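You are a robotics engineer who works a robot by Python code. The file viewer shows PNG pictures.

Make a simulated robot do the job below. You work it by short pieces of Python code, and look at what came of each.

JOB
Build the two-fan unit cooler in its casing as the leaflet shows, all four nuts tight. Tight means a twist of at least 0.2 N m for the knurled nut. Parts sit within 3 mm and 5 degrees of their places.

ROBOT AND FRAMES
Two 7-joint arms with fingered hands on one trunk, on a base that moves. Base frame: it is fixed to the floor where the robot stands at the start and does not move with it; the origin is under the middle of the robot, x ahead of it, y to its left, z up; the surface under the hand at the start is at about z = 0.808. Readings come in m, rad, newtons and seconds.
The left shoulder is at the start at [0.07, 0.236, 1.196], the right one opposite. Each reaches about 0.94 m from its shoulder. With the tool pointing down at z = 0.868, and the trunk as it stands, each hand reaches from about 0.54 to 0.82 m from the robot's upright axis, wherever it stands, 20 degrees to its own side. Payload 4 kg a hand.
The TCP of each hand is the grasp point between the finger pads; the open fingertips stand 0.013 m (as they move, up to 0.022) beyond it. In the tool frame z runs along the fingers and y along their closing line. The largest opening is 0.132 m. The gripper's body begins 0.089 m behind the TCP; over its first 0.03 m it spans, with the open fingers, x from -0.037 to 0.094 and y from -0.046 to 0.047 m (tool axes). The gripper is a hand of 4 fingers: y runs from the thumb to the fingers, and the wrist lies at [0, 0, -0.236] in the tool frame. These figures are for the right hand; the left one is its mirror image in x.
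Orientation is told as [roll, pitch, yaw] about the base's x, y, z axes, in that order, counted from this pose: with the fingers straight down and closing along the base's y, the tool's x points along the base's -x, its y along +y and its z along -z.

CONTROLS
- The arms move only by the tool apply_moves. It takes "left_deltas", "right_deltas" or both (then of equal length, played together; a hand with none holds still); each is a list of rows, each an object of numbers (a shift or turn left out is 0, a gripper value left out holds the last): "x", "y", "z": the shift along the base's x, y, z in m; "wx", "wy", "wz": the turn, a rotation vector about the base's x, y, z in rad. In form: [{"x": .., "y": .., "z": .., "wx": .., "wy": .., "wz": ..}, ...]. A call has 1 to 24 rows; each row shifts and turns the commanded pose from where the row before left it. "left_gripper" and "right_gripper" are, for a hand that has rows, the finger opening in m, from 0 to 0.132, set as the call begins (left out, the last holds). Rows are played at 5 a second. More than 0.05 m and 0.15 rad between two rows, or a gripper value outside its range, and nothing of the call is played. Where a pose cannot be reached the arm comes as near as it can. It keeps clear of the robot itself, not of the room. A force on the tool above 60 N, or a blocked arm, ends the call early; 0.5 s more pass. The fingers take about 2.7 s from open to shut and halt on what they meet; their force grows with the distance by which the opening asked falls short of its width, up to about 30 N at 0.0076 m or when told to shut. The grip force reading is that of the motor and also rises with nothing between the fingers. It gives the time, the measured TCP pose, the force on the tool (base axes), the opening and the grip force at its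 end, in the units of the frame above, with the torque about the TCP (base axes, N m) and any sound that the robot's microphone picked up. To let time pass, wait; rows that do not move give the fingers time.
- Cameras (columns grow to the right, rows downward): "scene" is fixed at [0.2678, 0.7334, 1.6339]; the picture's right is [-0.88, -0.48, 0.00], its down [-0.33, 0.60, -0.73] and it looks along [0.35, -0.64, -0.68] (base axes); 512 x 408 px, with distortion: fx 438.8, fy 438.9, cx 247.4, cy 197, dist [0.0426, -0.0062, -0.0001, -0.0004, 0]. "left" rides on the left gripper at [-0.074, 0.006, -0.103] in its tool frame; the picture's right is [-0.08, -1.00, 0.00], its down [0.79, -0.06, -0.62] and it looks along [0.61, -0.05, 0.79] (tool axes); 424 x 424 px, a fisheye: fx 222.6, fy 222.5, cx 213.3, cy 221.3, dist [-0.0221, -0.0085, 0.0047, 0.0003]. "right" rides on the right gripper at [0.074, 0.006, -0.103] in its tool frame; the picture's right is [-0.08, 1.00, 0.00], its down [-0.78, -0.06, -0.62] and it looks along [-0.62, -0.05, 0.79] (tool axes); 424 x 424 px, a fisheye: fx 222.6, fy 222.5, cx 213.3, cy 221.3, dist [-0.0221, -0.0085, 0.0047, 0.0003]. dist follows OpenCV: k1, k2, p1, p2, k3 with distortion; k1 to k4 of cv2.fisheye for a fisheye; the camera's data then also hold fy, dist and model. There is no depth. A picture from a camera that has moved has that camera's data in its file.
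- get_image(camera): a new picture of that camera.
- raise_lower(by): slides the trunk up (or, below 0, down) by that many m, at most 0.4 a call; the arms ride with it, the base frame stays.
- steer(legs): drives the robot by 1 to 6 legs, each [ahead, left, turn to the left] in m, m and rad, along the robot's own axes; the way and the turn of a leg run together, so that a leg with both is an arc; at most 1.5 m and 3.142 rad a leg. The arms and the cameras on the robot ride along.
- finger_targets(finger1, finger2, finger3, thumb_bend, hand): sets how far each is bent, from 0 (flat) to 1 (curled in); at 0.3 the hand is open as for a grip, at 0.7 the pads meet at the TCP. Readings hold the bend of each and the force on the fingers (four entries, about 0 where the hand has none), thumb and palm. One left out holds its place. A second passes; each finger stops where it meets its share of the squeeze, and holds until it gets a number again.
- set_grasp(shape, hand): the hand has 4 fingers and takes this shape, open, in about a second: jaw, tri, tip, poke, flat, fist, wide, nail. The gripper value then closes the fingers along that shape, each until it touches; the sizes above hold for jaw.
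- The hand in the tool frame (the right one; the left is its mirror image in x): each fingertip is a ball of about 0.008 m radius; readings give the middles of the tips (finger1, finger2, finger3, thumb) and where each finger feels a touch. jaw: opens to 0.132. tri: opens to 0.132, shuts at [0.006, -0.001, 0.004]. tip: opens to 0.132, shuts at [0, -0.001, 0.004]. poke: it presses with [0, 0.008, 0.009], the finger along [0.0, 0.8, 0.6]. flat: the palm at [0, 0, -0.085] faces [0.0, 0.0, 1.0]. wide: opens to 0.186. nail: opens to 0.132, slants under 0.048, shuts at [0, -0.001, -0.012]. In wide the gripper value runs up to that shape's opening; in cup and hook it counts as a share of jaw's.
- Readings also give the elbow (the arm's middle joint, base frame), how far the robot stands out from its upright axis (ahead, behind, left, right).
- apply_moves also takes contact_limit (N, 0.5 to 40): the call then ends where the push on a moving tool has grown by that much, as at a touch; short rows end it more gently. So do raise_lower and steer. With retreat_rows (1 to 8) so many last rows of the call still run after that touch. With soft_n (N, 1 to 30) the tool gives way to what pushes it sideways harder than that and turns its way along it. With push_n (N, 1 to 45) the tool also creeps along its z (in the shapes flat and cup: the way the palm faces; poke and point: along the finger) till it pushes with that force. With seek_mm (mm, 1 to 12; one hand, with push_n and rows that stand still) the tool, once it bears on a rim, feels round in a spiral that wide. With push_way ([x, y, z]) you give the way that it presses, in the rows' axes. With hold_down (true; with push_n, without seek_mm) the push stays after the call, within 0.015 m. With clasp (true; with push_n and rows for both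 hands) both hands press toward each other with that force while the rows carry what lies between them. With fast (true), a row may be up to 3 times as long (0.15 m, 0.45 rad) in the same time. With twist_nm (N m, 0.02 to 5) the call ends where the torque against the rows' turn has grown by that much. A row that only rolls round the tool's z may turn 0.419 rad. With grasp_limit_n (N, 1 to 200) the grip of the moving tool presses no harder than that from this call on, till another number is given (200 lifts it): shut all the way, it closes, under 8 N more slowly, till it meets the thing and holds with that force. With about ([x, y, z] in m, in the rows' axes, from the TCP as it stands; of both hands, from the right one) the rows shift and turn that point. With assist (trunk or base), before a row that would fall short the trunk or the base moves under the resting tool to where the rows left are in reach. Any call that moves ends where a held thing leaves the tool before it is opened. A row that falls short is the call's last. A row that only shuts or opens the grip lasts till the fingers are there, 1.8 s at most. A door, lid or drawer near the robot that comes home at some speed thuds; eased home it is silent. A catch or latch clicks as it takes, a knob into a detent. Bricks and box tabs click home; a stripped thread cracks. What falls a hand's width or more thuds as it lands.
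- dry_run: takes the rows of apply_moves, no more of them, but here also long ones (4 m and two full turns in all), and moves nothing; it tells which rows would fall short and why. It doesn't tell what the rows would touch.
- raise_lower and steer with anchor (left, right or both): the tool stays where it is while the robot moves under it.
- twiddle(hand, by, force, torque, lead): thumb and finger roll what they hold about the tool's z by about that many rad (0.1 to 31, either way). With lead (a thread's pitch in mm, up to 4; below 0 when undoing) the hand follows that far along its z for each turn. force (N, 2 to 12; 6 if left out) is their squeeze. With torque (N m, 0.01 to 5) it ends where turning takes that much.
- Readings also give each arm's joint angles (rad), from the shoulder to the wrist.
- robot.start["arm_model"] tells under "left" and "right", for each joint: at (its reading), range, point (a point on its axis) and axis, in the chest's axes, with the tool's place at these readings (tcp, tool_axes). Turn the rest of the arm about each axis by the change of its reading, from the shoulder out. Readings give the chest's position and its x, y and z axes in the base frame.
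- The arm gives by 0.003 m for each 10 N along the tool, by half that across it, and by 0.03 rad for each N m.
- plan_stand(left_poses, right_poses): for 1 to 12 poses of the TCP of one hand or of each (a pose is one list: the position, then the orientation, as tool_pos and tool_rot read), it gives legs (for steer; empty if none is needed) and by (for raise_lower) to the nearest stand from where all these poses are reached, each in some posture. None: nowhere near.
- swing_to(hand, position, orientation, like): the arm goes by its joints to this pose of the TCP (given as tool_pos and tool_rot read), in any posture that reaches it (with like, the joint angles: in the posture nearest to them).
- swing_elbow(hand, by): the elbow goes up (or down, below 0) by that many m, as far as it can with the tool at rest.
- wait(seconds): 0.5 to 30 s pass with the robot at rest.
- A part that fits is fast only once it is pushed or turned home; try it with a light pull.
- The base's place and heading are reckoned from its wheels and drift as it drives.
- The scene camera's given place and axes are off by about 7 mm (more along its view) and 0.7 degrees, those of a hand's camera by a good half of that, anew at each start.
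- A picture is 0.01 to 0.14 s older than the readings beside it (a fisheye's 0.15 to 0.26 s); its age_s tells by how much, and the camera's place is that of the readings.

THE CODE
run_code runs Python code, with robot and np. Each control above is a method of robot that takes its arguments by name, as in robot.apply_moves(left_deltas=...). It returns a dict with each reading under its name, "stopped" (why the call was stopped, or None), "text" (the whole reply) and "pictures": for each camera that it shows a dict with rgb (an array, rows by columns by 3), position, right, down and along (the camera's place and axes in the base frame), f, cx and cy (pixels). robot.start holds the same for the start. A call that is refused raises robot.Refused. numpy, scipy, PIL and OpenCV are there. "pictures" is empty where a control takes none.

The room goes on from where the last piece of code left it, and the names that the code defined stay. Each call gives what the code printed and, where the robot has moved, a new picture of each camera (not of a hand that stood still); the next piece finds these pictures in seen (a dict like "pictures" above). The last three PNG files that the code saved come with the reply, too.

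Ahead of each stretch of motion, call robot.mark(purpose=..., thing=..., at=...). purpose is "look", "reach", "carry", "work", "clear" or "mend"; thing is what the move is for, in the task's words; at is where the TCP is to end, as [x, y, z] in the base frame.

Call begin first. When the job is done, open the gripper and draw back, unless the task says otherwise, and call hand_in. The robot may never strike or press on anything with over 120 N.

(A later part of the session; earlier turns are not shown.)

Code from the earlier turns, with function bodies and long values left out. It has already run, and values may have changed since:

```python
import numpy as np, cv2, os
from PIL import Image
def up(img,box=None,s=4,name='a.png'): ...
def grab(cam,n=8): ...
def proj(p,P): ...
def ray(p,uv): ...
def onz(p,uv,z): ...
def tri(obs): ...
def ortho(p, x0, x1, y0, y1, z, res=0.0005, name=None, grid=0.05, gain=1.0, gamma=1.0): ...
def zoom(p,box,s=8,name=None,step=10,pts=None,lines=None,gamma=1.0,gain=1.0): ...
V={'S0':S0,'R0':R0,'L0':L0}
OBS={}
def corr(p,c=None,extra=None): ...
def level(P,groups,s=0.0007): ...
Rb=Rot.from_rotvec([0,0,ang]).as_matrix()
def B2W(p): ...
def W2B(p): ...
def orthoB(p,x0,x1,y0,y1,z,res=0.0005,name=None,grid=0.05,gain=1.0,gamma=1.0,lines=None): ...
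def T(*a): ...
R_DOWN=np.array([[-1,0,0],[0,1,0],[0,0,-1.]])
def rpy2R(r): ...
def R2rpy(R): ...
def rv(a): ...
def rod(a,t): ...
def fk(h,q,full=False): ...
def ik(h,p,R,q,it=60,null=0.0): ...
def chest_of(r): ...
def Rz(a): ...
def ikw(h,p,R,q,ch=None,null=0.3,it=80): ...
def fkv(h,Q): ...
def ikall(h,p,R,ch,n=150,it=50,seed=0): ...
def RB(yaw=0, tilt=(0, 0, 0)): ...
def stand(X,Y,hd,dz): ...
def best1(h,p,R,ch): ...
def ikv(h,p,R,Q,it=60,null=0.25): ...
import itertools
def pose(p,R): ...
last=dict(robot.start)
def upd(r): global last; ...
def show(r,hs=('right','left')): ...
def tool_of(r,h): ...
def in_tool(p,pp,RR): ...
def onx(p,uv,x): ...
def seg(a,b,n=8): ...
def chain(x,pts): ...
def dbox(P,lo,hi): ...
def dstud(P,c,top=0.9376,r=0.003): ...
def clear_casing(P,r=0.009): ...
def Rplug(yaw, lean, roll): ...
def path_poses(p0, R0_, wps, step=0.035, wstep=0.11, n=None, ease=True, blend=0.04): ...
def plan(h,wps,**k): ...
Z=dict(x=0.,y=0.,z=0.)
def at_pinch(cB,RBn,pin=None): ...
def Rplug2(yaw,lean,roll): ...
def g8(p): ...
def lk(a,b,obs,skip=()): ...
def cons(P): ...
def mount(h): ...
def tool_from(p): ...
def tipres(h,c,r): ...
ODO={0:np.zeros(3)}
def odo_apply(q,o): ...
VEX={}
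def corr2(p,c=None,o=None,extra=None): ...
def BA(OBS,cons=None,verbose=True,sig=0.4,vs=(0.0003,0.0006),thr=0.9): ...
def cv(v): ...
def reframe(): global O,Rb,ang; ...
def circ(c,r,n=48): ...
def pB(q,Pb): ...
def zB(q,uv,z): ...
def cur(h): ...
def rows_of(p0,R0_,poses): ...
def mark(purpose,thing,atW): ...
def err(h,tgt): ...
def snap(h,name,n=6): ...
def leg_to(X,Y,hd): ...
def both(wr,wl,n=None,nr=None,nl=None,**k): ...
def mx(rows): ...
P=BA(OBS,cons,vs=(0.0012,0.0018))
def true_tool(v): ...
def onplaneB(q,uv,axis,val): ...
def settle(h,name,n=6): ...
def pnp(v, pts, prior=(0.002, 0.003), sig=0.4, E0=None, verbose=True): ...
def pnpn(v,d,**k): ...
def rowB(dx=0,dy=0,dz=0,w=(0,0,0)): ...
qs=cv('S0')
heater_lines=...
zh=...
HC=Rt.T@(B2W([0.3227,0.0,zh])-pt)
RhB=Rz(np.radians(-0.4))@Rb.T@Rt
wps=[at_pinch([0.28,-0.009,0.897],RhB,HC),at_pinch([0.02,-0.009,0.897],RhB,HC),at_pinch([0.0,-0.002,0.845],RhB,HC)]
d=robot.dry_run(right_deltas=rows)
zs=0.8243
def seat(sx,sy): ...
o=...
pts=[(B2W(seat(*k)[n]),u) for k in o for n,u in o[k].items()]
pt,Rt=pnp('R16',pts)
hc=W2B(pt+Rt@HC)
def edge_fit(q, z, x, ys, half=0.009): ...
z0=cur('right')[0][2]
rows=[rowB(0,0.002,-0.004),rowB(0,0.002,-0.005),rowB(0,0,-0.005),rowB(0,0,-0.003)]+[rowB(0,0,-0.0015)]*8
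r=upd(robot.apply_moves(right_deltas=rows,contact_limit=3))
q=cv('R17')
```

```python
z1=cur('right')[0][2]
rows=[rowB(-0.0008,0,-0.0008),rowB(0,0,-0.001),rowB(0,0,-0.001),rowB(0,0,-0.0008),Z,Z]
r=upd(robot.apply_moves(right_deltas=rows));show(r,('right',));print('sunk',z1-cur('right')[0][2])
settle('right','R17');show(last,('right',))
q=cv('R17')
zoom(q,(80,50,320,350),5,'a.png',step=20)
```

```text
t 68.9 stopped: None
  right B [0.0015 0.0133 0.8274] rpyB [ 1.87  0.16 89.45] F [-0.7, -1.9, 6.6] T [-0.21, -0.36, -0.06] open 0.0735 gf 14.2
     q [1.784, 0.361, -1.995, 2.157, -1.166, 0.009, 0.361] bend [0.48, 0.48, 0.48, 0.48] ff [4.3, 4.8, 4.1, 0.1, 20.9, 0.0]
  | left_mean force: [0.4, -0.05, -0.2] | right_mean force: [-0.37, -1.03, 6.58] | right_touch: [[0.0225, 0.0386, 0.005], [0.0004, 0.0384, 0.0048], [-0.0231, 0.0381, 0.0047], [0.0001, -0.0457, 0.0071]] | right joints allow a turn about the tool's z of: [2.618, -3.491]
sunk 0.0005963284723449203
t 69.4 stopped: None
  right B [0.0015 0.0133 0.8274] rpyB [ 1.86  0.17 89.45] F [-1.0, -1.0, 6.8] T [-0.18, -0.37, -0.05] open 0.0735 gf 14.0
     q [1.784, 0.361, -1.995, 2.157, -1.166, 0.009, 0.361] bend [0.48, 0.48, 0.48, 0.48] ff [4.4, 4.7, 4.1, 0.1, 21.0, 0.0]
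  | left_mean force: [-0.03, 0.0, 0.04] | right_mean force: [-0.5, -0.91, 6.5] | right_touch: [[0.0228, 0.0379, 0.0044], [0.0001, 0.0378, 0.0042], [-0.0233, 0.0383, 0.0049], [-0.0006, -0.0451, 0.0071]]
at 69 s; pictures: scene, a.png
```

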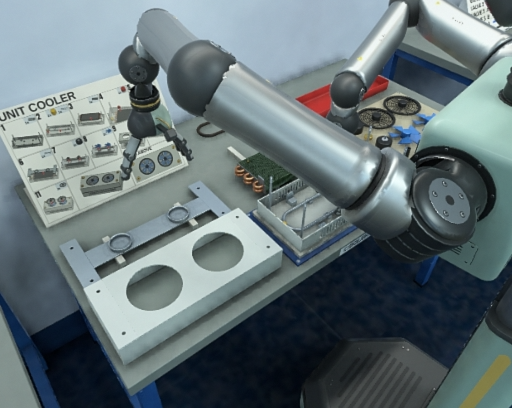

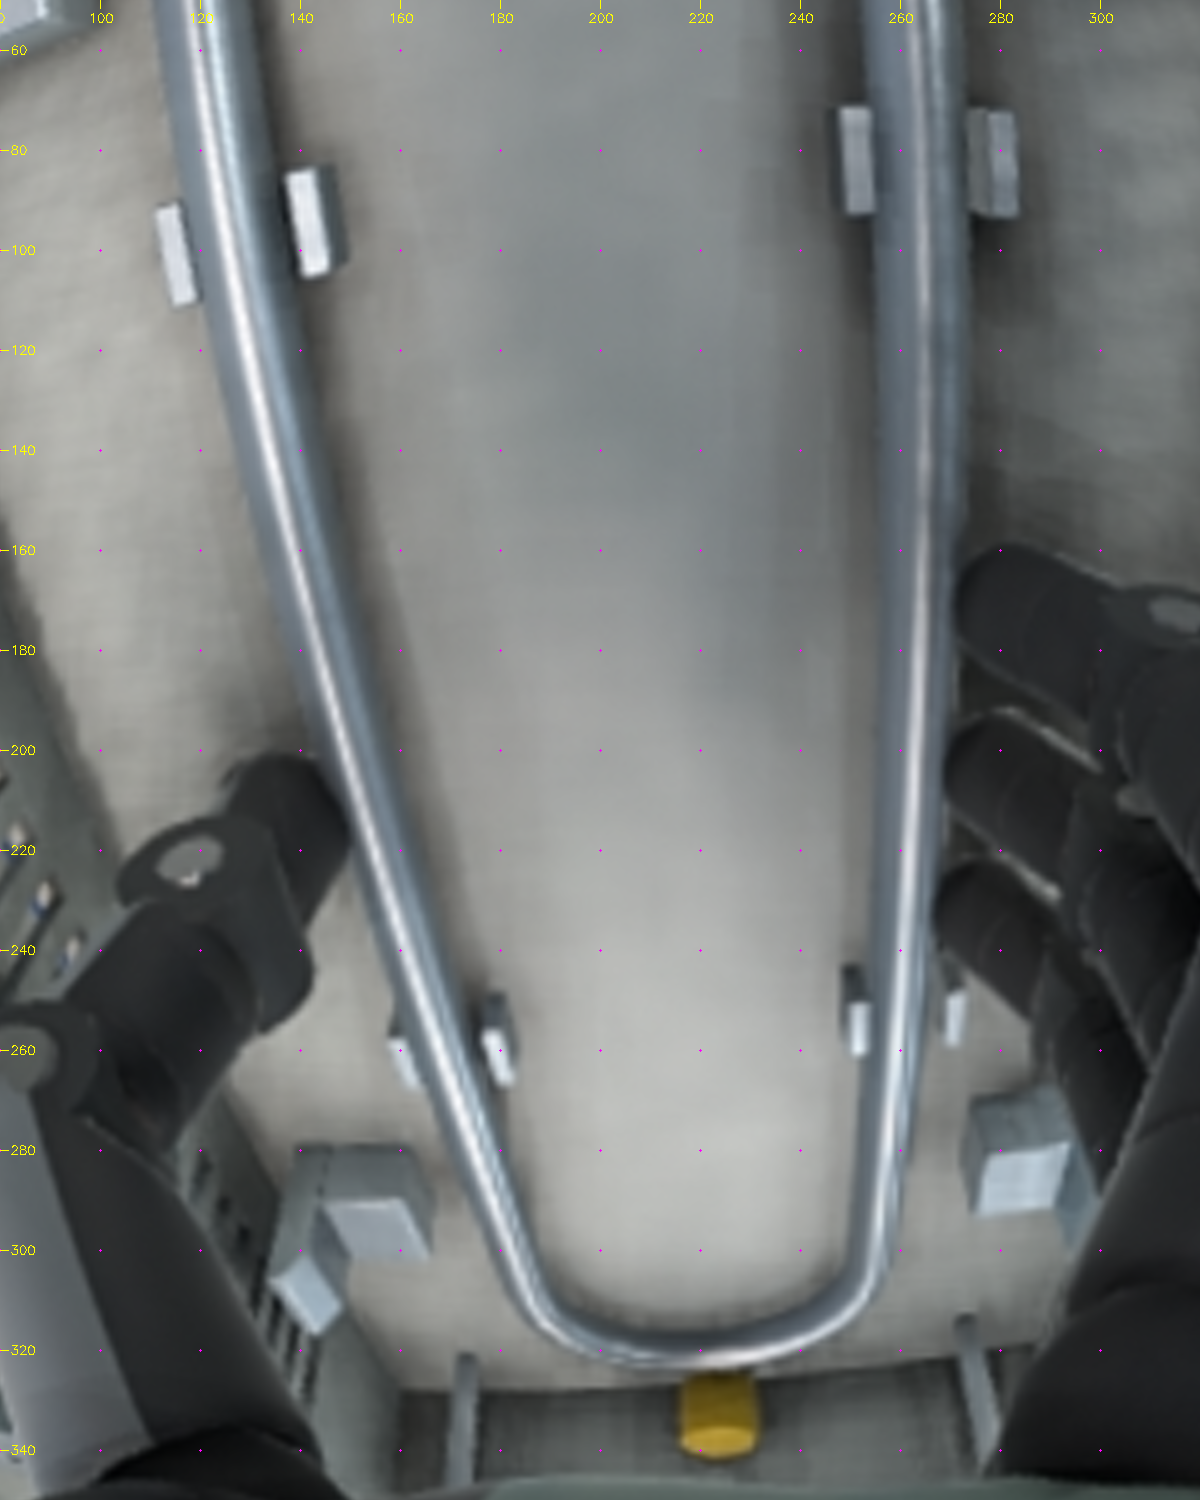

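```python
mark('clear','heater',cur('right')[0]+[0,0,0.12])
r=upd(robot.apply_moves(right_deltas=[rowB(0,0,0.001),rowB(0,0,0.0008),Z],right_gripper=0.090));show(r,('right',))
r=upd(robot.apply_moves(right_deltas=[rowB(0,0,0.008),rowB(0,0,0.02),rowB(0.002,-0.004,0.03),rowB(0.01,-0.014,0.03),rowB(0.012,-0.014,0.02),rowB(0.006,-0.006,0.008)]))
settle('right','R18');show(last,('right',))
VEX['R18']=VEX['R16'].copy();q=cv('R18')
orthoB(q,-0.09,0.09,-0.2,0.2,0.816,0.00025,'a.png',0.02,lines=[circ([0,0.1842,0],0.0085)])
KP=[('right','tab',(0.241,-0.137,0.857),0),('left','tab',(0.15,0.137,0.857),180),('right','tab pl',(0.046,-0.137,0.87),0),('left','tab pl',(-0.046,0.137,0.87),180),('left','tab hi',(-0.046,0.137,0.93),180),
('right','red',(-0.023,-0.534,0.825),30),('right','valve',(0.046,0.11,0.875),30),('right','s1',(0,-0.29,0.855),0),('right','FR',(-0.06,-0.179,0.875),0),('right','FR hi',(-0.06,-0.179,1.01),0),('right','FL',(-0.06,0.179,0.875),0),('right','FL hi',(-0.06,0.179,1.01),0),('right','BL',(0.06,0.179,0.875),0),('right','BL hi',(0.06,0.179,1.01),0),
('right','n1',(-0.06,-0.29,0.82),0),('right','g2',(0.2,-0.535,0.825),0),('left','brk',(0.196,0.4515,0.823),90),('left','brk pl',(0,0,0.868),90),('left','brk hi',(0,0,0.975),90),('left','cov',(0.005,0.456,0.868),0),('left','cov hi',(0,0,1.035),0)]
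ST=list(itertools.product([-0.42,-0.44,-0.46,-0.48],[-0.03,0,0.02,0.04],[2,6,10],[0,0.05,0.10,0.15,0.2]))
chs=[stand(*s) for s in ST];Pc=np.array([c[0] for c in chs]);Rc=np.array([c[1] for c in chs])
Mx=[]
for h,n,p_,yw in KP:
    pp=np.einsum('nji,nj->ni',Rc,B2W(p_)-Pc);RR=Rc.transpose(0,2,1)@RB(yw)
    Q0=np.tile([1.8,0.6,-2.1,1.7,-1.1,0.1,(1.1-np.radians(yw))*1 if h=='right' else -1.1+np.radians(yw)],(len(ST),1))
    Mx.append(ikv(h,pp,RR,Q0)[1])
Mx=np.array(Mx);print([k[1] for k in KP])
for i in np.argsort(-Mx.min(0))[:8]: print(ST[i],'%.2f'%Mx[:,i].min(),Mx[:,i].round(2))
```

```text
t 70.5 stopped: None
  right B [-0.0019  0.0147  0.8266] rpyB [ 2.25  0.14 89.68] F [-1.1, 0.5, 2.8] T [-0.09, -0.18, -0.01] open 0.0835 gf 0.0
     q [1.784, 0.363, -1.993, 2.157, -1.164, 0.014, 0.358] bend [0.44, 0.44, 0.44, 0.46] ff [0.0, 0.0, 0.1, 0.1, 3.5, 0.0]
  | right_touch: [-, -, -, [-0.0008, -0.0594, 0.0127]] | right joints allow a turn about the tool's z of: [2.618, -3.491]
t 72.7 stopped: None
  right B [ 0.0317 -0.0243  0.9416] rpyB [ 2.66  0.18 89.51] F [-0.6, 0.0, 0.3] T [-0.02, -0.01, -0.02] open 0.0912 gf 0.1
     q [2.077, 0.532, -1.941, 2.215, -1.222, 0.326, 0.264] bend [0.43, 0.43, 0.43, 0.42] ff [0.0, 0.0, 0.1, 0.0, 0.0, 0.0]
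  | left_mean force: [0.23, -0.34, 0.09] | right_mean force: [0.2, 0.01, -0.16]
['tab', 'tab', 'tab pl', 'tab pl', 'tab hi', 'red', 'valve', 's1', 'FR', 'FR hi', 'FL', 'FL hi', 'BL', 'BL hi', 'n1', 'g2', 'brk', 'brk pl', 'brk hi', 'cov', 'cov hi']
(-0.46, 0, 6, 0) 0.08 [0.3  0.36 0.36 0.43 0.4  0.08 0.34 0.23 0.17 0.15 0.19 0.22 0.13 0.12 0.23 0.14 0.12 0.38 0.4  0.23 0.4 ]
(-0.44, 0, 6, 0.1) 0.08 [0.37 0.4  0.39 0.42 0.4  0.41 0.33 0.35 0.25 0.08 0.16 0.19 0.13 0.16 0.37 0.26 0.2  0.37 0.39 0.34 0.4 ]
(-0.44, 0.02, 2, 0) 0.07 [0.31 0.38 0.37 0.32 0.29 0.12 0.32 0.24 0.15 0.13 0.16 0.21 0.12 0.12 0.24 0.07 0.3  0.42 0.44 0.18 0.45]
(-0.44, 0, 2, 0) 0.05 [0.31 0.38 0.38 0.3  0.27 0.12 0.27 0.26 0.16 0.14 0.11 0.15 0.06 0.05 0.23 0.24 0.29 0.46 0.49 0.17 0.49]
(-0.44, -0.03, 6, 0) 0.05 [0.32 0.37 0.38 0.34 0.3  0.07 0.27 0.25 0.12 0.1  0.11 0.14 0.06 0.05 0.17 0.27 0.25 0.46 0.49 0.2  0.49]
(-0.44, 0, 2, 0.05) 0.04 [0.34 0.39 0.39 0.36 0.29 0.27 0.26 0.31 0.22 0.12 0.1  0.14 0.04 0.06 0.32 0.19 0.34 0.44 0.48 0.24 0.49]
(-0.46, 0, 6, 0.05) 0.02 [0.33 0.37 0.38 0.42 0.42 0.25 0.33 0.29 0.23 0.13 0.18 0.21 0.12 0.13 0.31 0.08 0.02 0.37 0.39 0.29 0.4 ]
(-0.44, 0, 2, 0.1) 0.02 [0.35 0.4  0.41 0.4  0.34 0.4  0.25 0.36 0.3  0.13 0.09 0.12 0.02 0.06 0.39 0.04 0.39 0.43 0.46 0.33 0.48]
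at 73 s; pictures: scene, right, a.png
```

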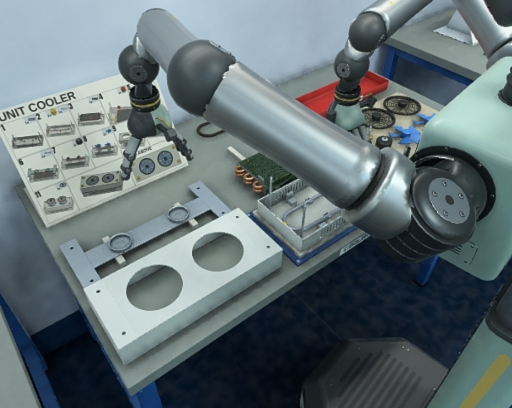

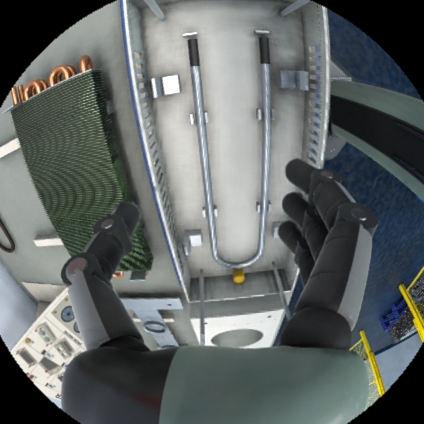

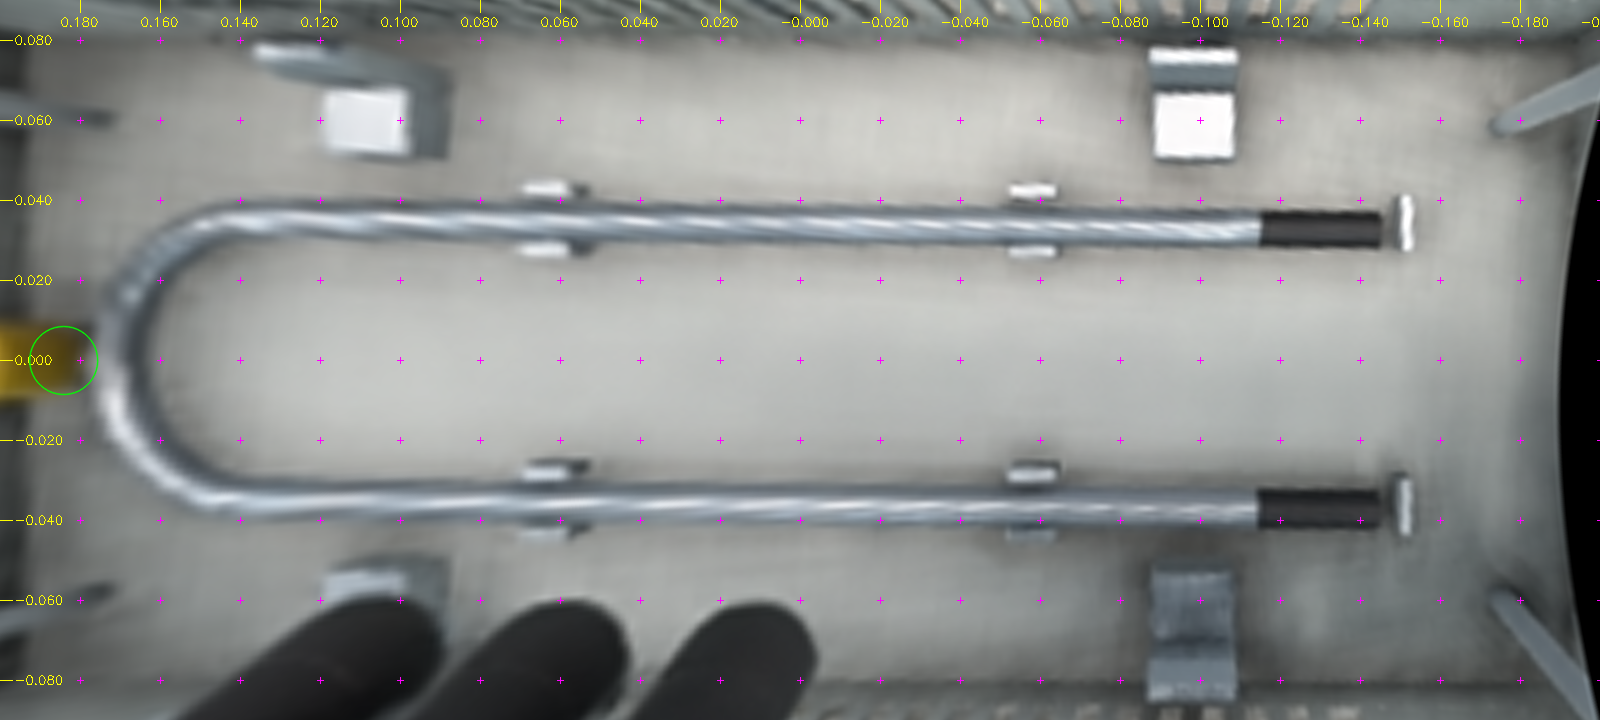

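```python
pt,Rt=true_tool('R18')
Rh1=Rb@rv([0,np.radians(1.0),0])@Rz(np.pi/2)@R_DOWN
VEX['R18']=VEX['R16']+np.r_[Rb@[0,-0.0013,0],0,0,0];pt,Rt=true_tool('R18')
wps=[(B2W([-0.0008,-0.017,0.875]),Rh1),(B2W([-0.0008,-0.017,0.8275]),Rh1)]
mark('mend','heater',wps[-1][0])
r=upd(robot.apply_moves(right_deltas=rows_of(pt,Rt,path_poses(pt,Rt,wps,step=0.025,blend=0.015))))
settle('right','R19');show(last,('right',))
VEX['R19']=VEX['R18'].copy();q=cv('R19')
a=orthoB(q,-0.09,0.09,-0.16,0.0,0.8243,0.0002,None,0.01);b=orthoB(q,-0.09,0.09,-0.16,0.0,0.8163,0.0002,None,0.01)
Image.fromarray(np.hstack([a,b])).save('a.png')
```

```text
t 75.0 stopped: None
  right B [ 0.001  -0.0147  0.8281] rpyB [ 1.07 -0.45 90.52] F [-0.4, 0.2, 0.2] T [0.01, -0.02, -0.02] open 0.0912 gf 0.1
     q [1.84, 0.436, -2.061, 2.239, -1.115, -0.019, 0.328] bend [0.43, 0.43, 0.43, 0.42] ff [0.0, 0.1, 0.0, 0.1, 0.0, 0.1]
  | left_mean force: [-0.3, -0.07, 0.06] | right_mean force: [-0.03, -0.14, 0.04]
at 75 s; pictures: scene, right, a.png
```

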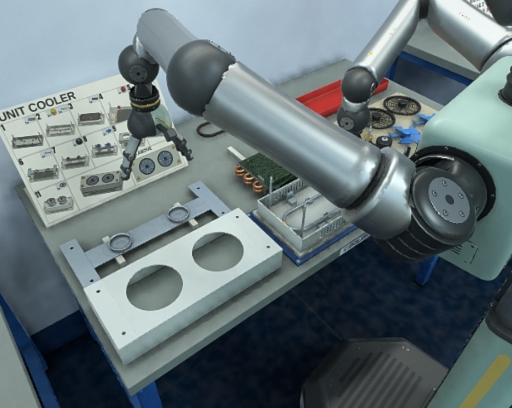

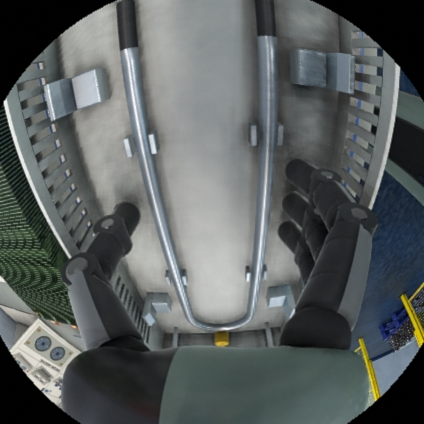

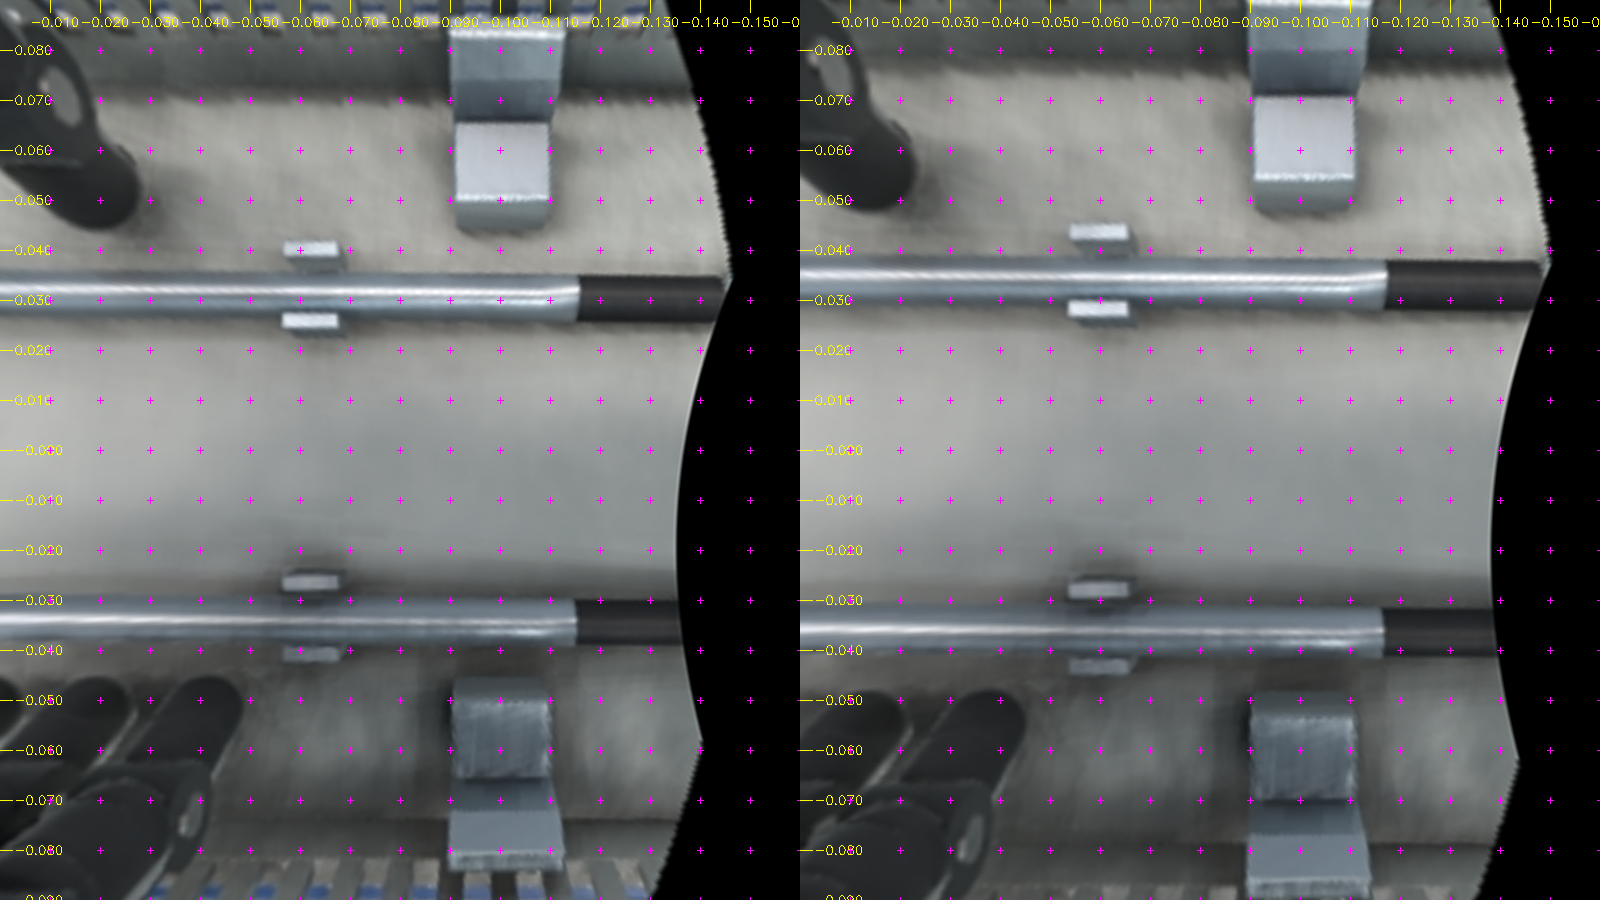

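```python
r=upd(robot.apply_moves(right_deltas=[rowB(0,0,-0.0008),Z,Z],right_gripper=0.06,grasp_limit_n=8));show(r,('right',))
r=upd(robot.apply_moves(right_deltas=[rowB(0,-0.0012,0),rowB(0,-0.0012,0),rowB(0,-0.001,0)]))
settle('right','R19');show(last,('right',))
q=cv('R19')
a=orthoB(q,-0.09,0.09,-0.16,0.0,0.8243,0.0002,None,0.01);b=orthoB(q,-0.09,0.09,-0.16,0.0,0.8163,0.0002,None,0.01)
Image.fromarray(np.hstack([a,b])).save('a.png')
```

```text
t 76.5 stopped: None
  right B [ 0.001  -0.0151  0.8281] rpyB [ 1.04 -0.45 90.51] F [-1.0, 1.2, 1.4] T [0.0, -0.02, 0.0] open 0.0734 gf 7.9
     q [1.838, 0.438, -2.063, 2.239, -1.115, -0.021, 0.326] bend [0.49, 0.49, 0.49, 0.47] ff [2.6, 2.7, 2.3, 0.0, 7.1, 0.1]
  | left_mean force: [0.2, 0.42, 0.49] | right_mean force: [-1.09, 0.47, 1.52] | right_touch: [[0.0232, 0.0371, 0.0085], [0.0002, 0.0367, 0.0079], [-0.0221, 0.0363, 0.0083], [-0.0002, -0.0422, 0.0063]] | right joints allow a turn about the tool's z of: [2.618, -3.316]
t 78.0 stopped: None
  right B [ 0.0014 -0.0173  0.8293] rpyB [ 1.09 -0.48 90.46] F [0.2, 0.7, 1.4] T [0.06, -0.02, -0.01] open 0.0732 gf 7.6
     q [1.84, 0.447, -2.063, 2.246, -1.115, -0.024, 0.325] bend [0.49, 0.49, 0.49, 0.47] ff [2.8, 2.5, 2.3, 0.0, 7.8, 0.0]
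  | left_mean force: [-0.15, -0.43, 0.44] | right_mean force: [0.49, 1.0, 2.23] | right_touch: [[0.0235, 0.0373, 0.0079], [0.0004, 0.0376, 0.0079], [-0.0226, 0.0369, 0.008], [0.0, -0.0424, 0.0055]]
at 78 s; pictures: scene, right, a.png
```

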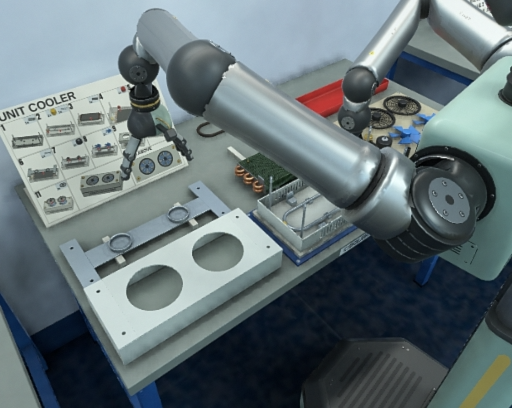

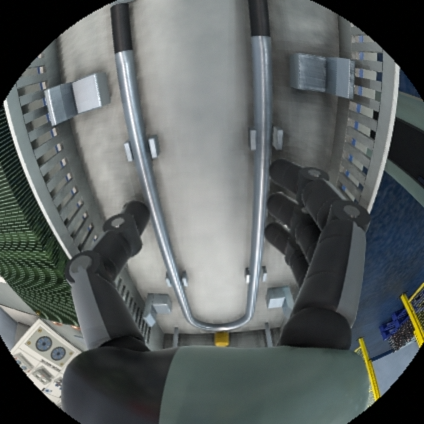

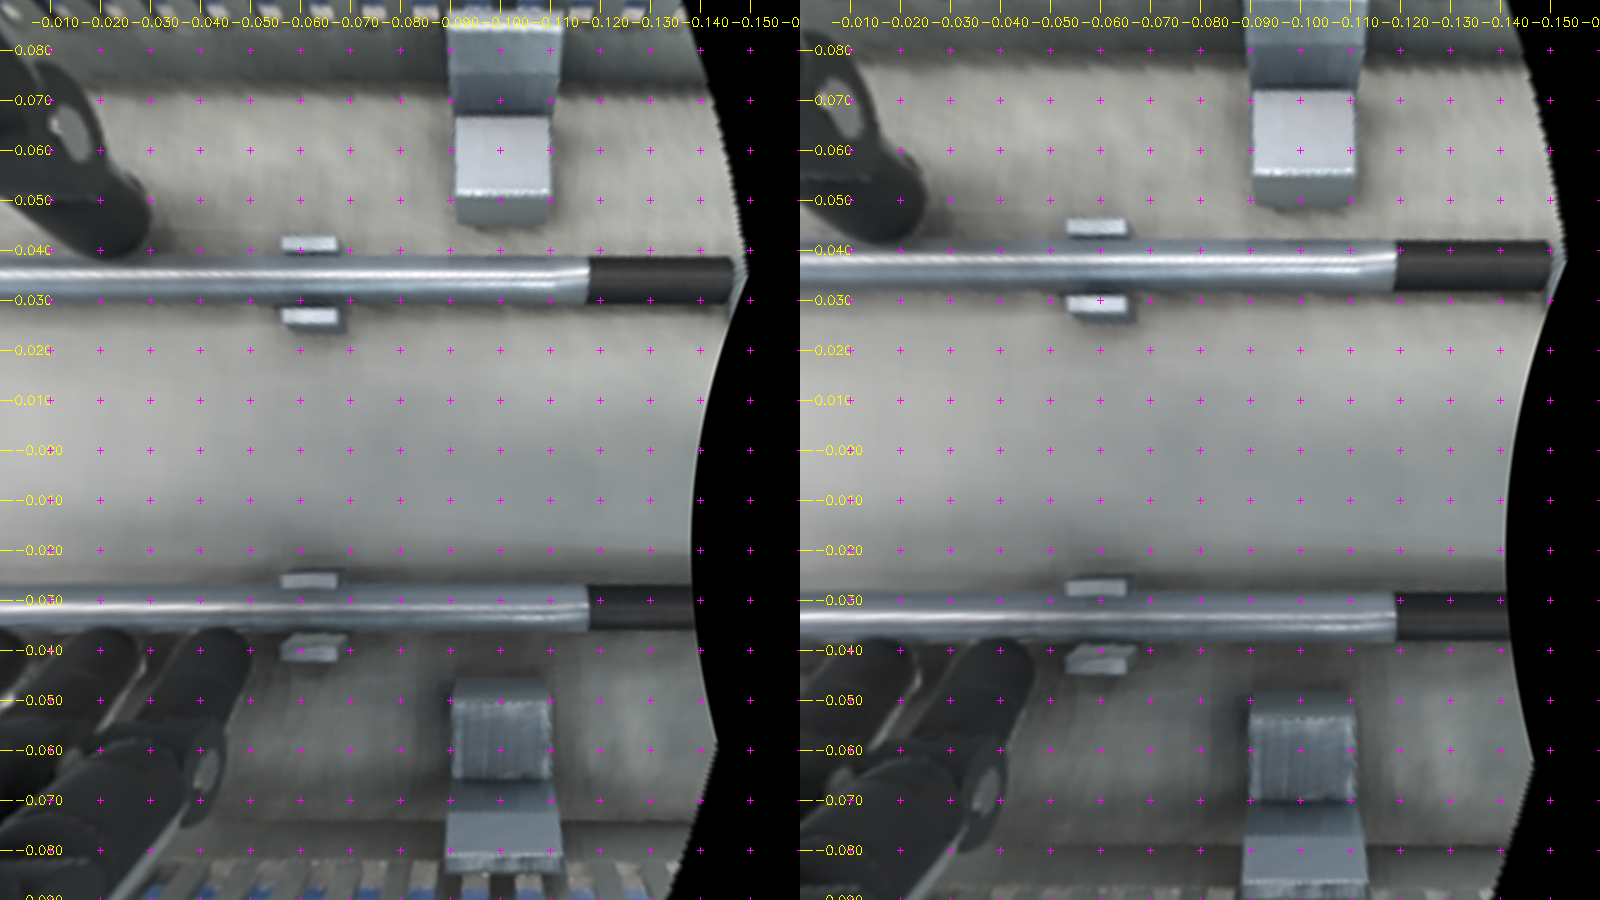

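```python
r=upd(robot.apply_moves(right_deltas=[rowB(-0.0006,-0.0005,0.0003),rowB(-0.0005,-0.0004,0.0002),Z]));show(r,('right',))
mark('clear','heater',cur('right')[0]+[0,0,0.12])
r=upd(robot.apply_moves(right_deltas=[Z,Z],right_gripper=0.092))
r=upd(robot.apply_moves(right_deltas=[rowB(0,0,0.008),rowB(0,0,0.02),rowB(0.002,-0.004,0.03),rowB(0.01,-0.01,0.03),rowB(0.016,-0.012,0.025),rowB(0.010,-0.006,0.012)]))
settle('right','R20');show(last,('right',))
VEX['R20']=VEX['R18'].copy();q=cv('R20')
orthoB(q,-0.09,0.09,-0.2,0.2,0.8165,0.00025,'a.png',0.02,lines=[circ([0,0.1842,0],0.0085)])
```

```text
t 78.6 stopped: None
  right B [-0.0003 -0.0189  0.8294] rpyB [ 0.99 -0.44 90.5 ] F [0.2, -0.2, 2.7] T [0.03, -0.04, -0.02] open 0.0728 gf 8.3
     q [1.84, 0.449, -2.065, 2.251, -1.117, -0.026, 0.328] bend [0.49, 0.49, 0.49, 0.47] ff [2.4, 2.5, 2.0, 0.0, 8.2, 0.0]
  | right_touch: [[0.0229, 0.0365, 0.0079], [-0.0007, 0.0371, 0.0078], [-0.0235, 0.0374, 0.0082], [0.0001, -0.0422, 0.007]] | right joints allow a turn about the tool's z of: [2.618, -3.316]
t 82.3 stopped: None
  right B [ 0.0371 -0.0521  0.9563] rpyB [ 1.2  -0.42 90.39] F [0.5, 0.0, 0.3] T [0.02, -0.01, 0.0] open 0.0915 gf 0.1
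     q [2.121, 0.623, -1.946, 2.265, -1.244, 0.326, 0.206] bend [0.42, 0.42, 0.42, 0.43] ff [0.0, 0.0, 0.1, 0.1, 0.1, 0.0]
  | left_mean force: [0.15, 0.15, 0.34] | right_mean force: [-0.03, -0.2, 0.09]
at 82 s; pictures: scene, right, a.png
```

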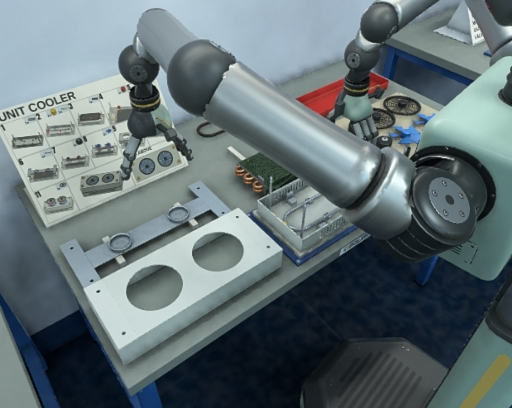

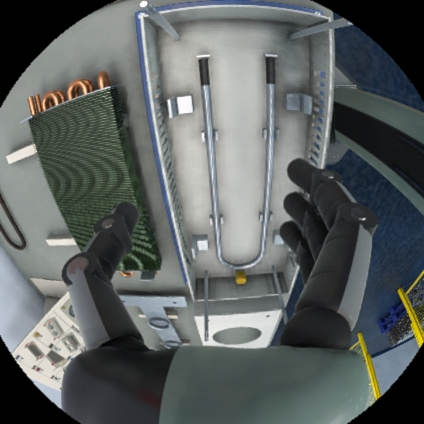

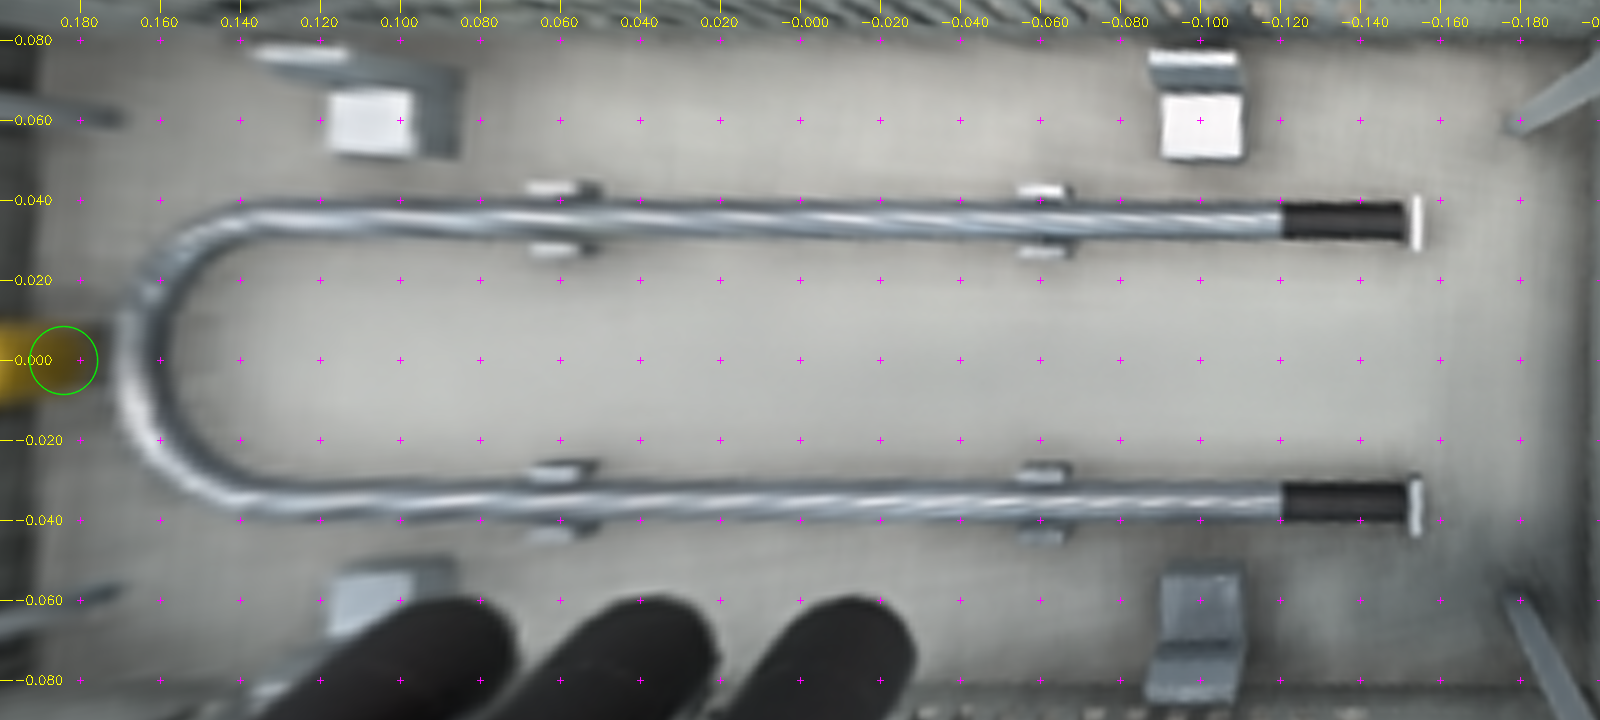

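```python
mark('reach','coil',B2W([0.238,-0.1365,0.858]))
r=upd(robot.raise_lower(by=0.09));print(r['stopped'],r['chest position'])
lg=leg_to(-0.445,0.005,6);print(lg)
r=upd(robot.steer(legs=[lg]));ODO[2]=ODO[1].copy();STAND=2;print(r['stopped'],r['robot x, y, heading'])
r=upd(robot.set_grasp(shape='tip',hand='right'));r=upd(robot.set_grasp(shape='tip',hand='left'))
settle('right','R21');snap('left','L4');show(last);print(last['right_fingertips'],last['left_fingertips'])
Image.fromarray(np.hstack([zoom(cv('R21'),(0,0,424,350),2.5,None,step=20,pts=proj(cv('R21'),[P[k] for k in P])),zoom(cv('L4'),(0,0,424,350),2.5,None,step=20,pts=proj(cv('L4'),[P[k] for k in P]))])).save('a.png')
```

```text
None [0.1471, 0.026, 1.2842]
[-0.061035145876976164, -0.0035932551676488727, -0.07094329702411742]
None [0.0827, 0.0406, -0.315]
t 87.8 stopped: None
  right B [-0.0285 -0.0924  1.0454] rpyB [ 1.21 -0.47 86.57] F [-0.8, -0.4, -0.3] T [0.0, -0.01, 0.01] open 0.1312 gf 0.0
     q [2.128, 0.621, -1.955, 2.265, -1.236, 0.328, 0.206] bend [0.02, 0.3, 0.01, 0.3] ff [0.0, 0.1, 0.0, 0.1, 0.0, 0.1]
  left B [0.1715 0.3482 1.0904] rpyB [ -0.32  -0.15 175.85] F [-0.2, -0.1, 0.0] T [0.0, -0.03, -0.02] open 0.1319 gf 0.1
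     q [2.098, 0.415, -2.279, 1.183, -1.321, 0.613, 0.492] bend [0.01, 0.3, 0.01, 0.3] ff [0.1, 0.0, 0.0, 0.0, 0.1, 0.0]
  | left_mean force: [0.08, 0.07, -0.01] | right_mean force: [-0.1, -0.12, -0.2]
[[0.0224, 0.1005, -0.0107], [-0.0001, 0.074, 0.0051], [-0.0233, 0.1032, -0.0119], [-0.0004, -0.0757, 0.0032]] [[-0.0228, 0.1031, -0.0119], [-0.0003, 0.0745, 0.0045], [0.0227, 0.1038, -0.0123], [0.0001, -0.076, 0.0032]]
at 88 s; pictures: scene, right, left
```

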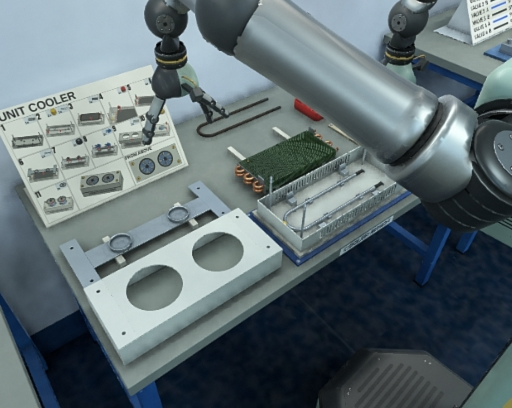

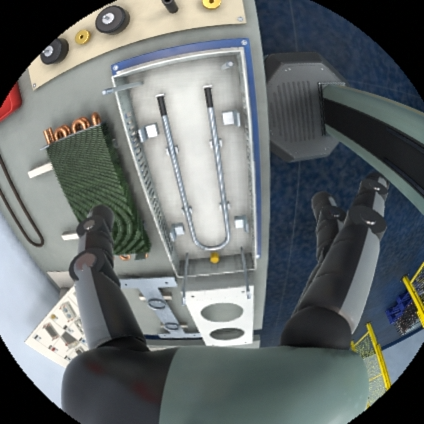

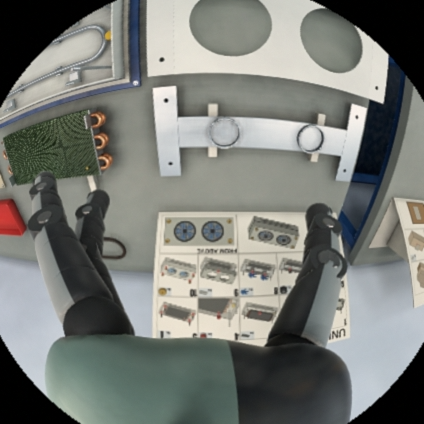

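```python
def patch(q,c,half,res):
    g=np.arange(-half,half+1e-9,res);X,Y=np.meshgrid(g,g,indexing='ij')
    uv=proj(q,np.stack([X.ravel()+c[0],Y.ravel()+c[1],np.full(X.size,c[2])],1)).reshape(len(g),len(g),2).astype(np.float32)
    im=cv2.remap(np.asarray(q['rgb']).astype(np.float32),uv[...,0],uv[...,1],cv2.INTER_CUBIC)
    return im,uv
def match(v,n,refs,half=0.008,search=0.006,res=0.00025,minc=0.8):
    q=cv(v);best=None
    u=proj(q,P[n])[0]
    if not(8<u[0]<q['rgb'].shape[1]-8 and 8<u[1]<q['rgb'].shape[0]-8): return None
    big,uv=patch(q,P[n],half+search,res)
    for w in refs:
        if w==v or n not in OBS.get(w,{}): continue
        qr=cv(w);c=onz(qr,[OBS[w][n]],P[n][2])[0]
        t,_=patch(qr,c,half,res)
        m=cv2.matchTemplate(big.mean(2),t.mean(2),cv2.TM_CCOEFF_NORMED);i,j=np.unravel_index(m.argmax(),m.shape)
        if 0<i<m.shape[0]-1 and 0<j<m.shape[1]-1 and m[i,j]>minc and (best is None or m[i,j]>best[0]):
            best=(m[i,j],proj(q,P[n]+[i*res-search,j*res-search,0])[0])
    return best
FLAT=['bsFL','bsFR','bsBL','bsBR','bdFL','bdFR','bdBL','bdBR','bhFR','bhBR','bhFL','bhBL','chBR','chFR','chBL','n1','n2','n3','n4','m1','m2','stopB','stopF','s1','s2']
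def auto(v,names,refs=('R1','L0','L2','L3','R4','S0'),**k):
    o={}
    for n in names:
        b=match(v,n,refs,**k)
        if b: o[n]=tuple(b[1])
    return o
for v in('R21','L4'):
    o_=auto(v,[n for n in FLAT if n[:4]!='stop'],minc=0.85);OBS[v]=o_;print(v,{n:(np.array(u)-proj(cv(v),P[n])[0]).round(1).tolist() for n,u in o_.items()})
zoom(cv('R21'),(20,0,300,330),4,'a.png',step=20,pts=list(OBS['R21'].values()))
zoom(cv('L4'),(0,0,424,230),4,'b.png',step=20,pts=list(OBS['L4'].values()))
```

```text
R21 {'bsBR': [-0.3, 0.8], 'bdFL': [-0.2, 1.3], 'bdBL': [0.4, 0.9], 'bhFR': [-0.7, 0.3], 'bhBR': [-0.4, 0.5], 'chBR': [-1.0, 0.5]}
L4 {'bsBL': [0.5, -1.4], 'bhFR': [0.6, -1.3], 'bhBR': [0.5, -1.5], 'bhFL': [0.2, -1.0], 'bhBL': [0.3, -1.1], 'chBR': [0.9, -1.3], 'chBL': [0.1, -1.0]}
at 88 s; pictures: a.png, b.png
```

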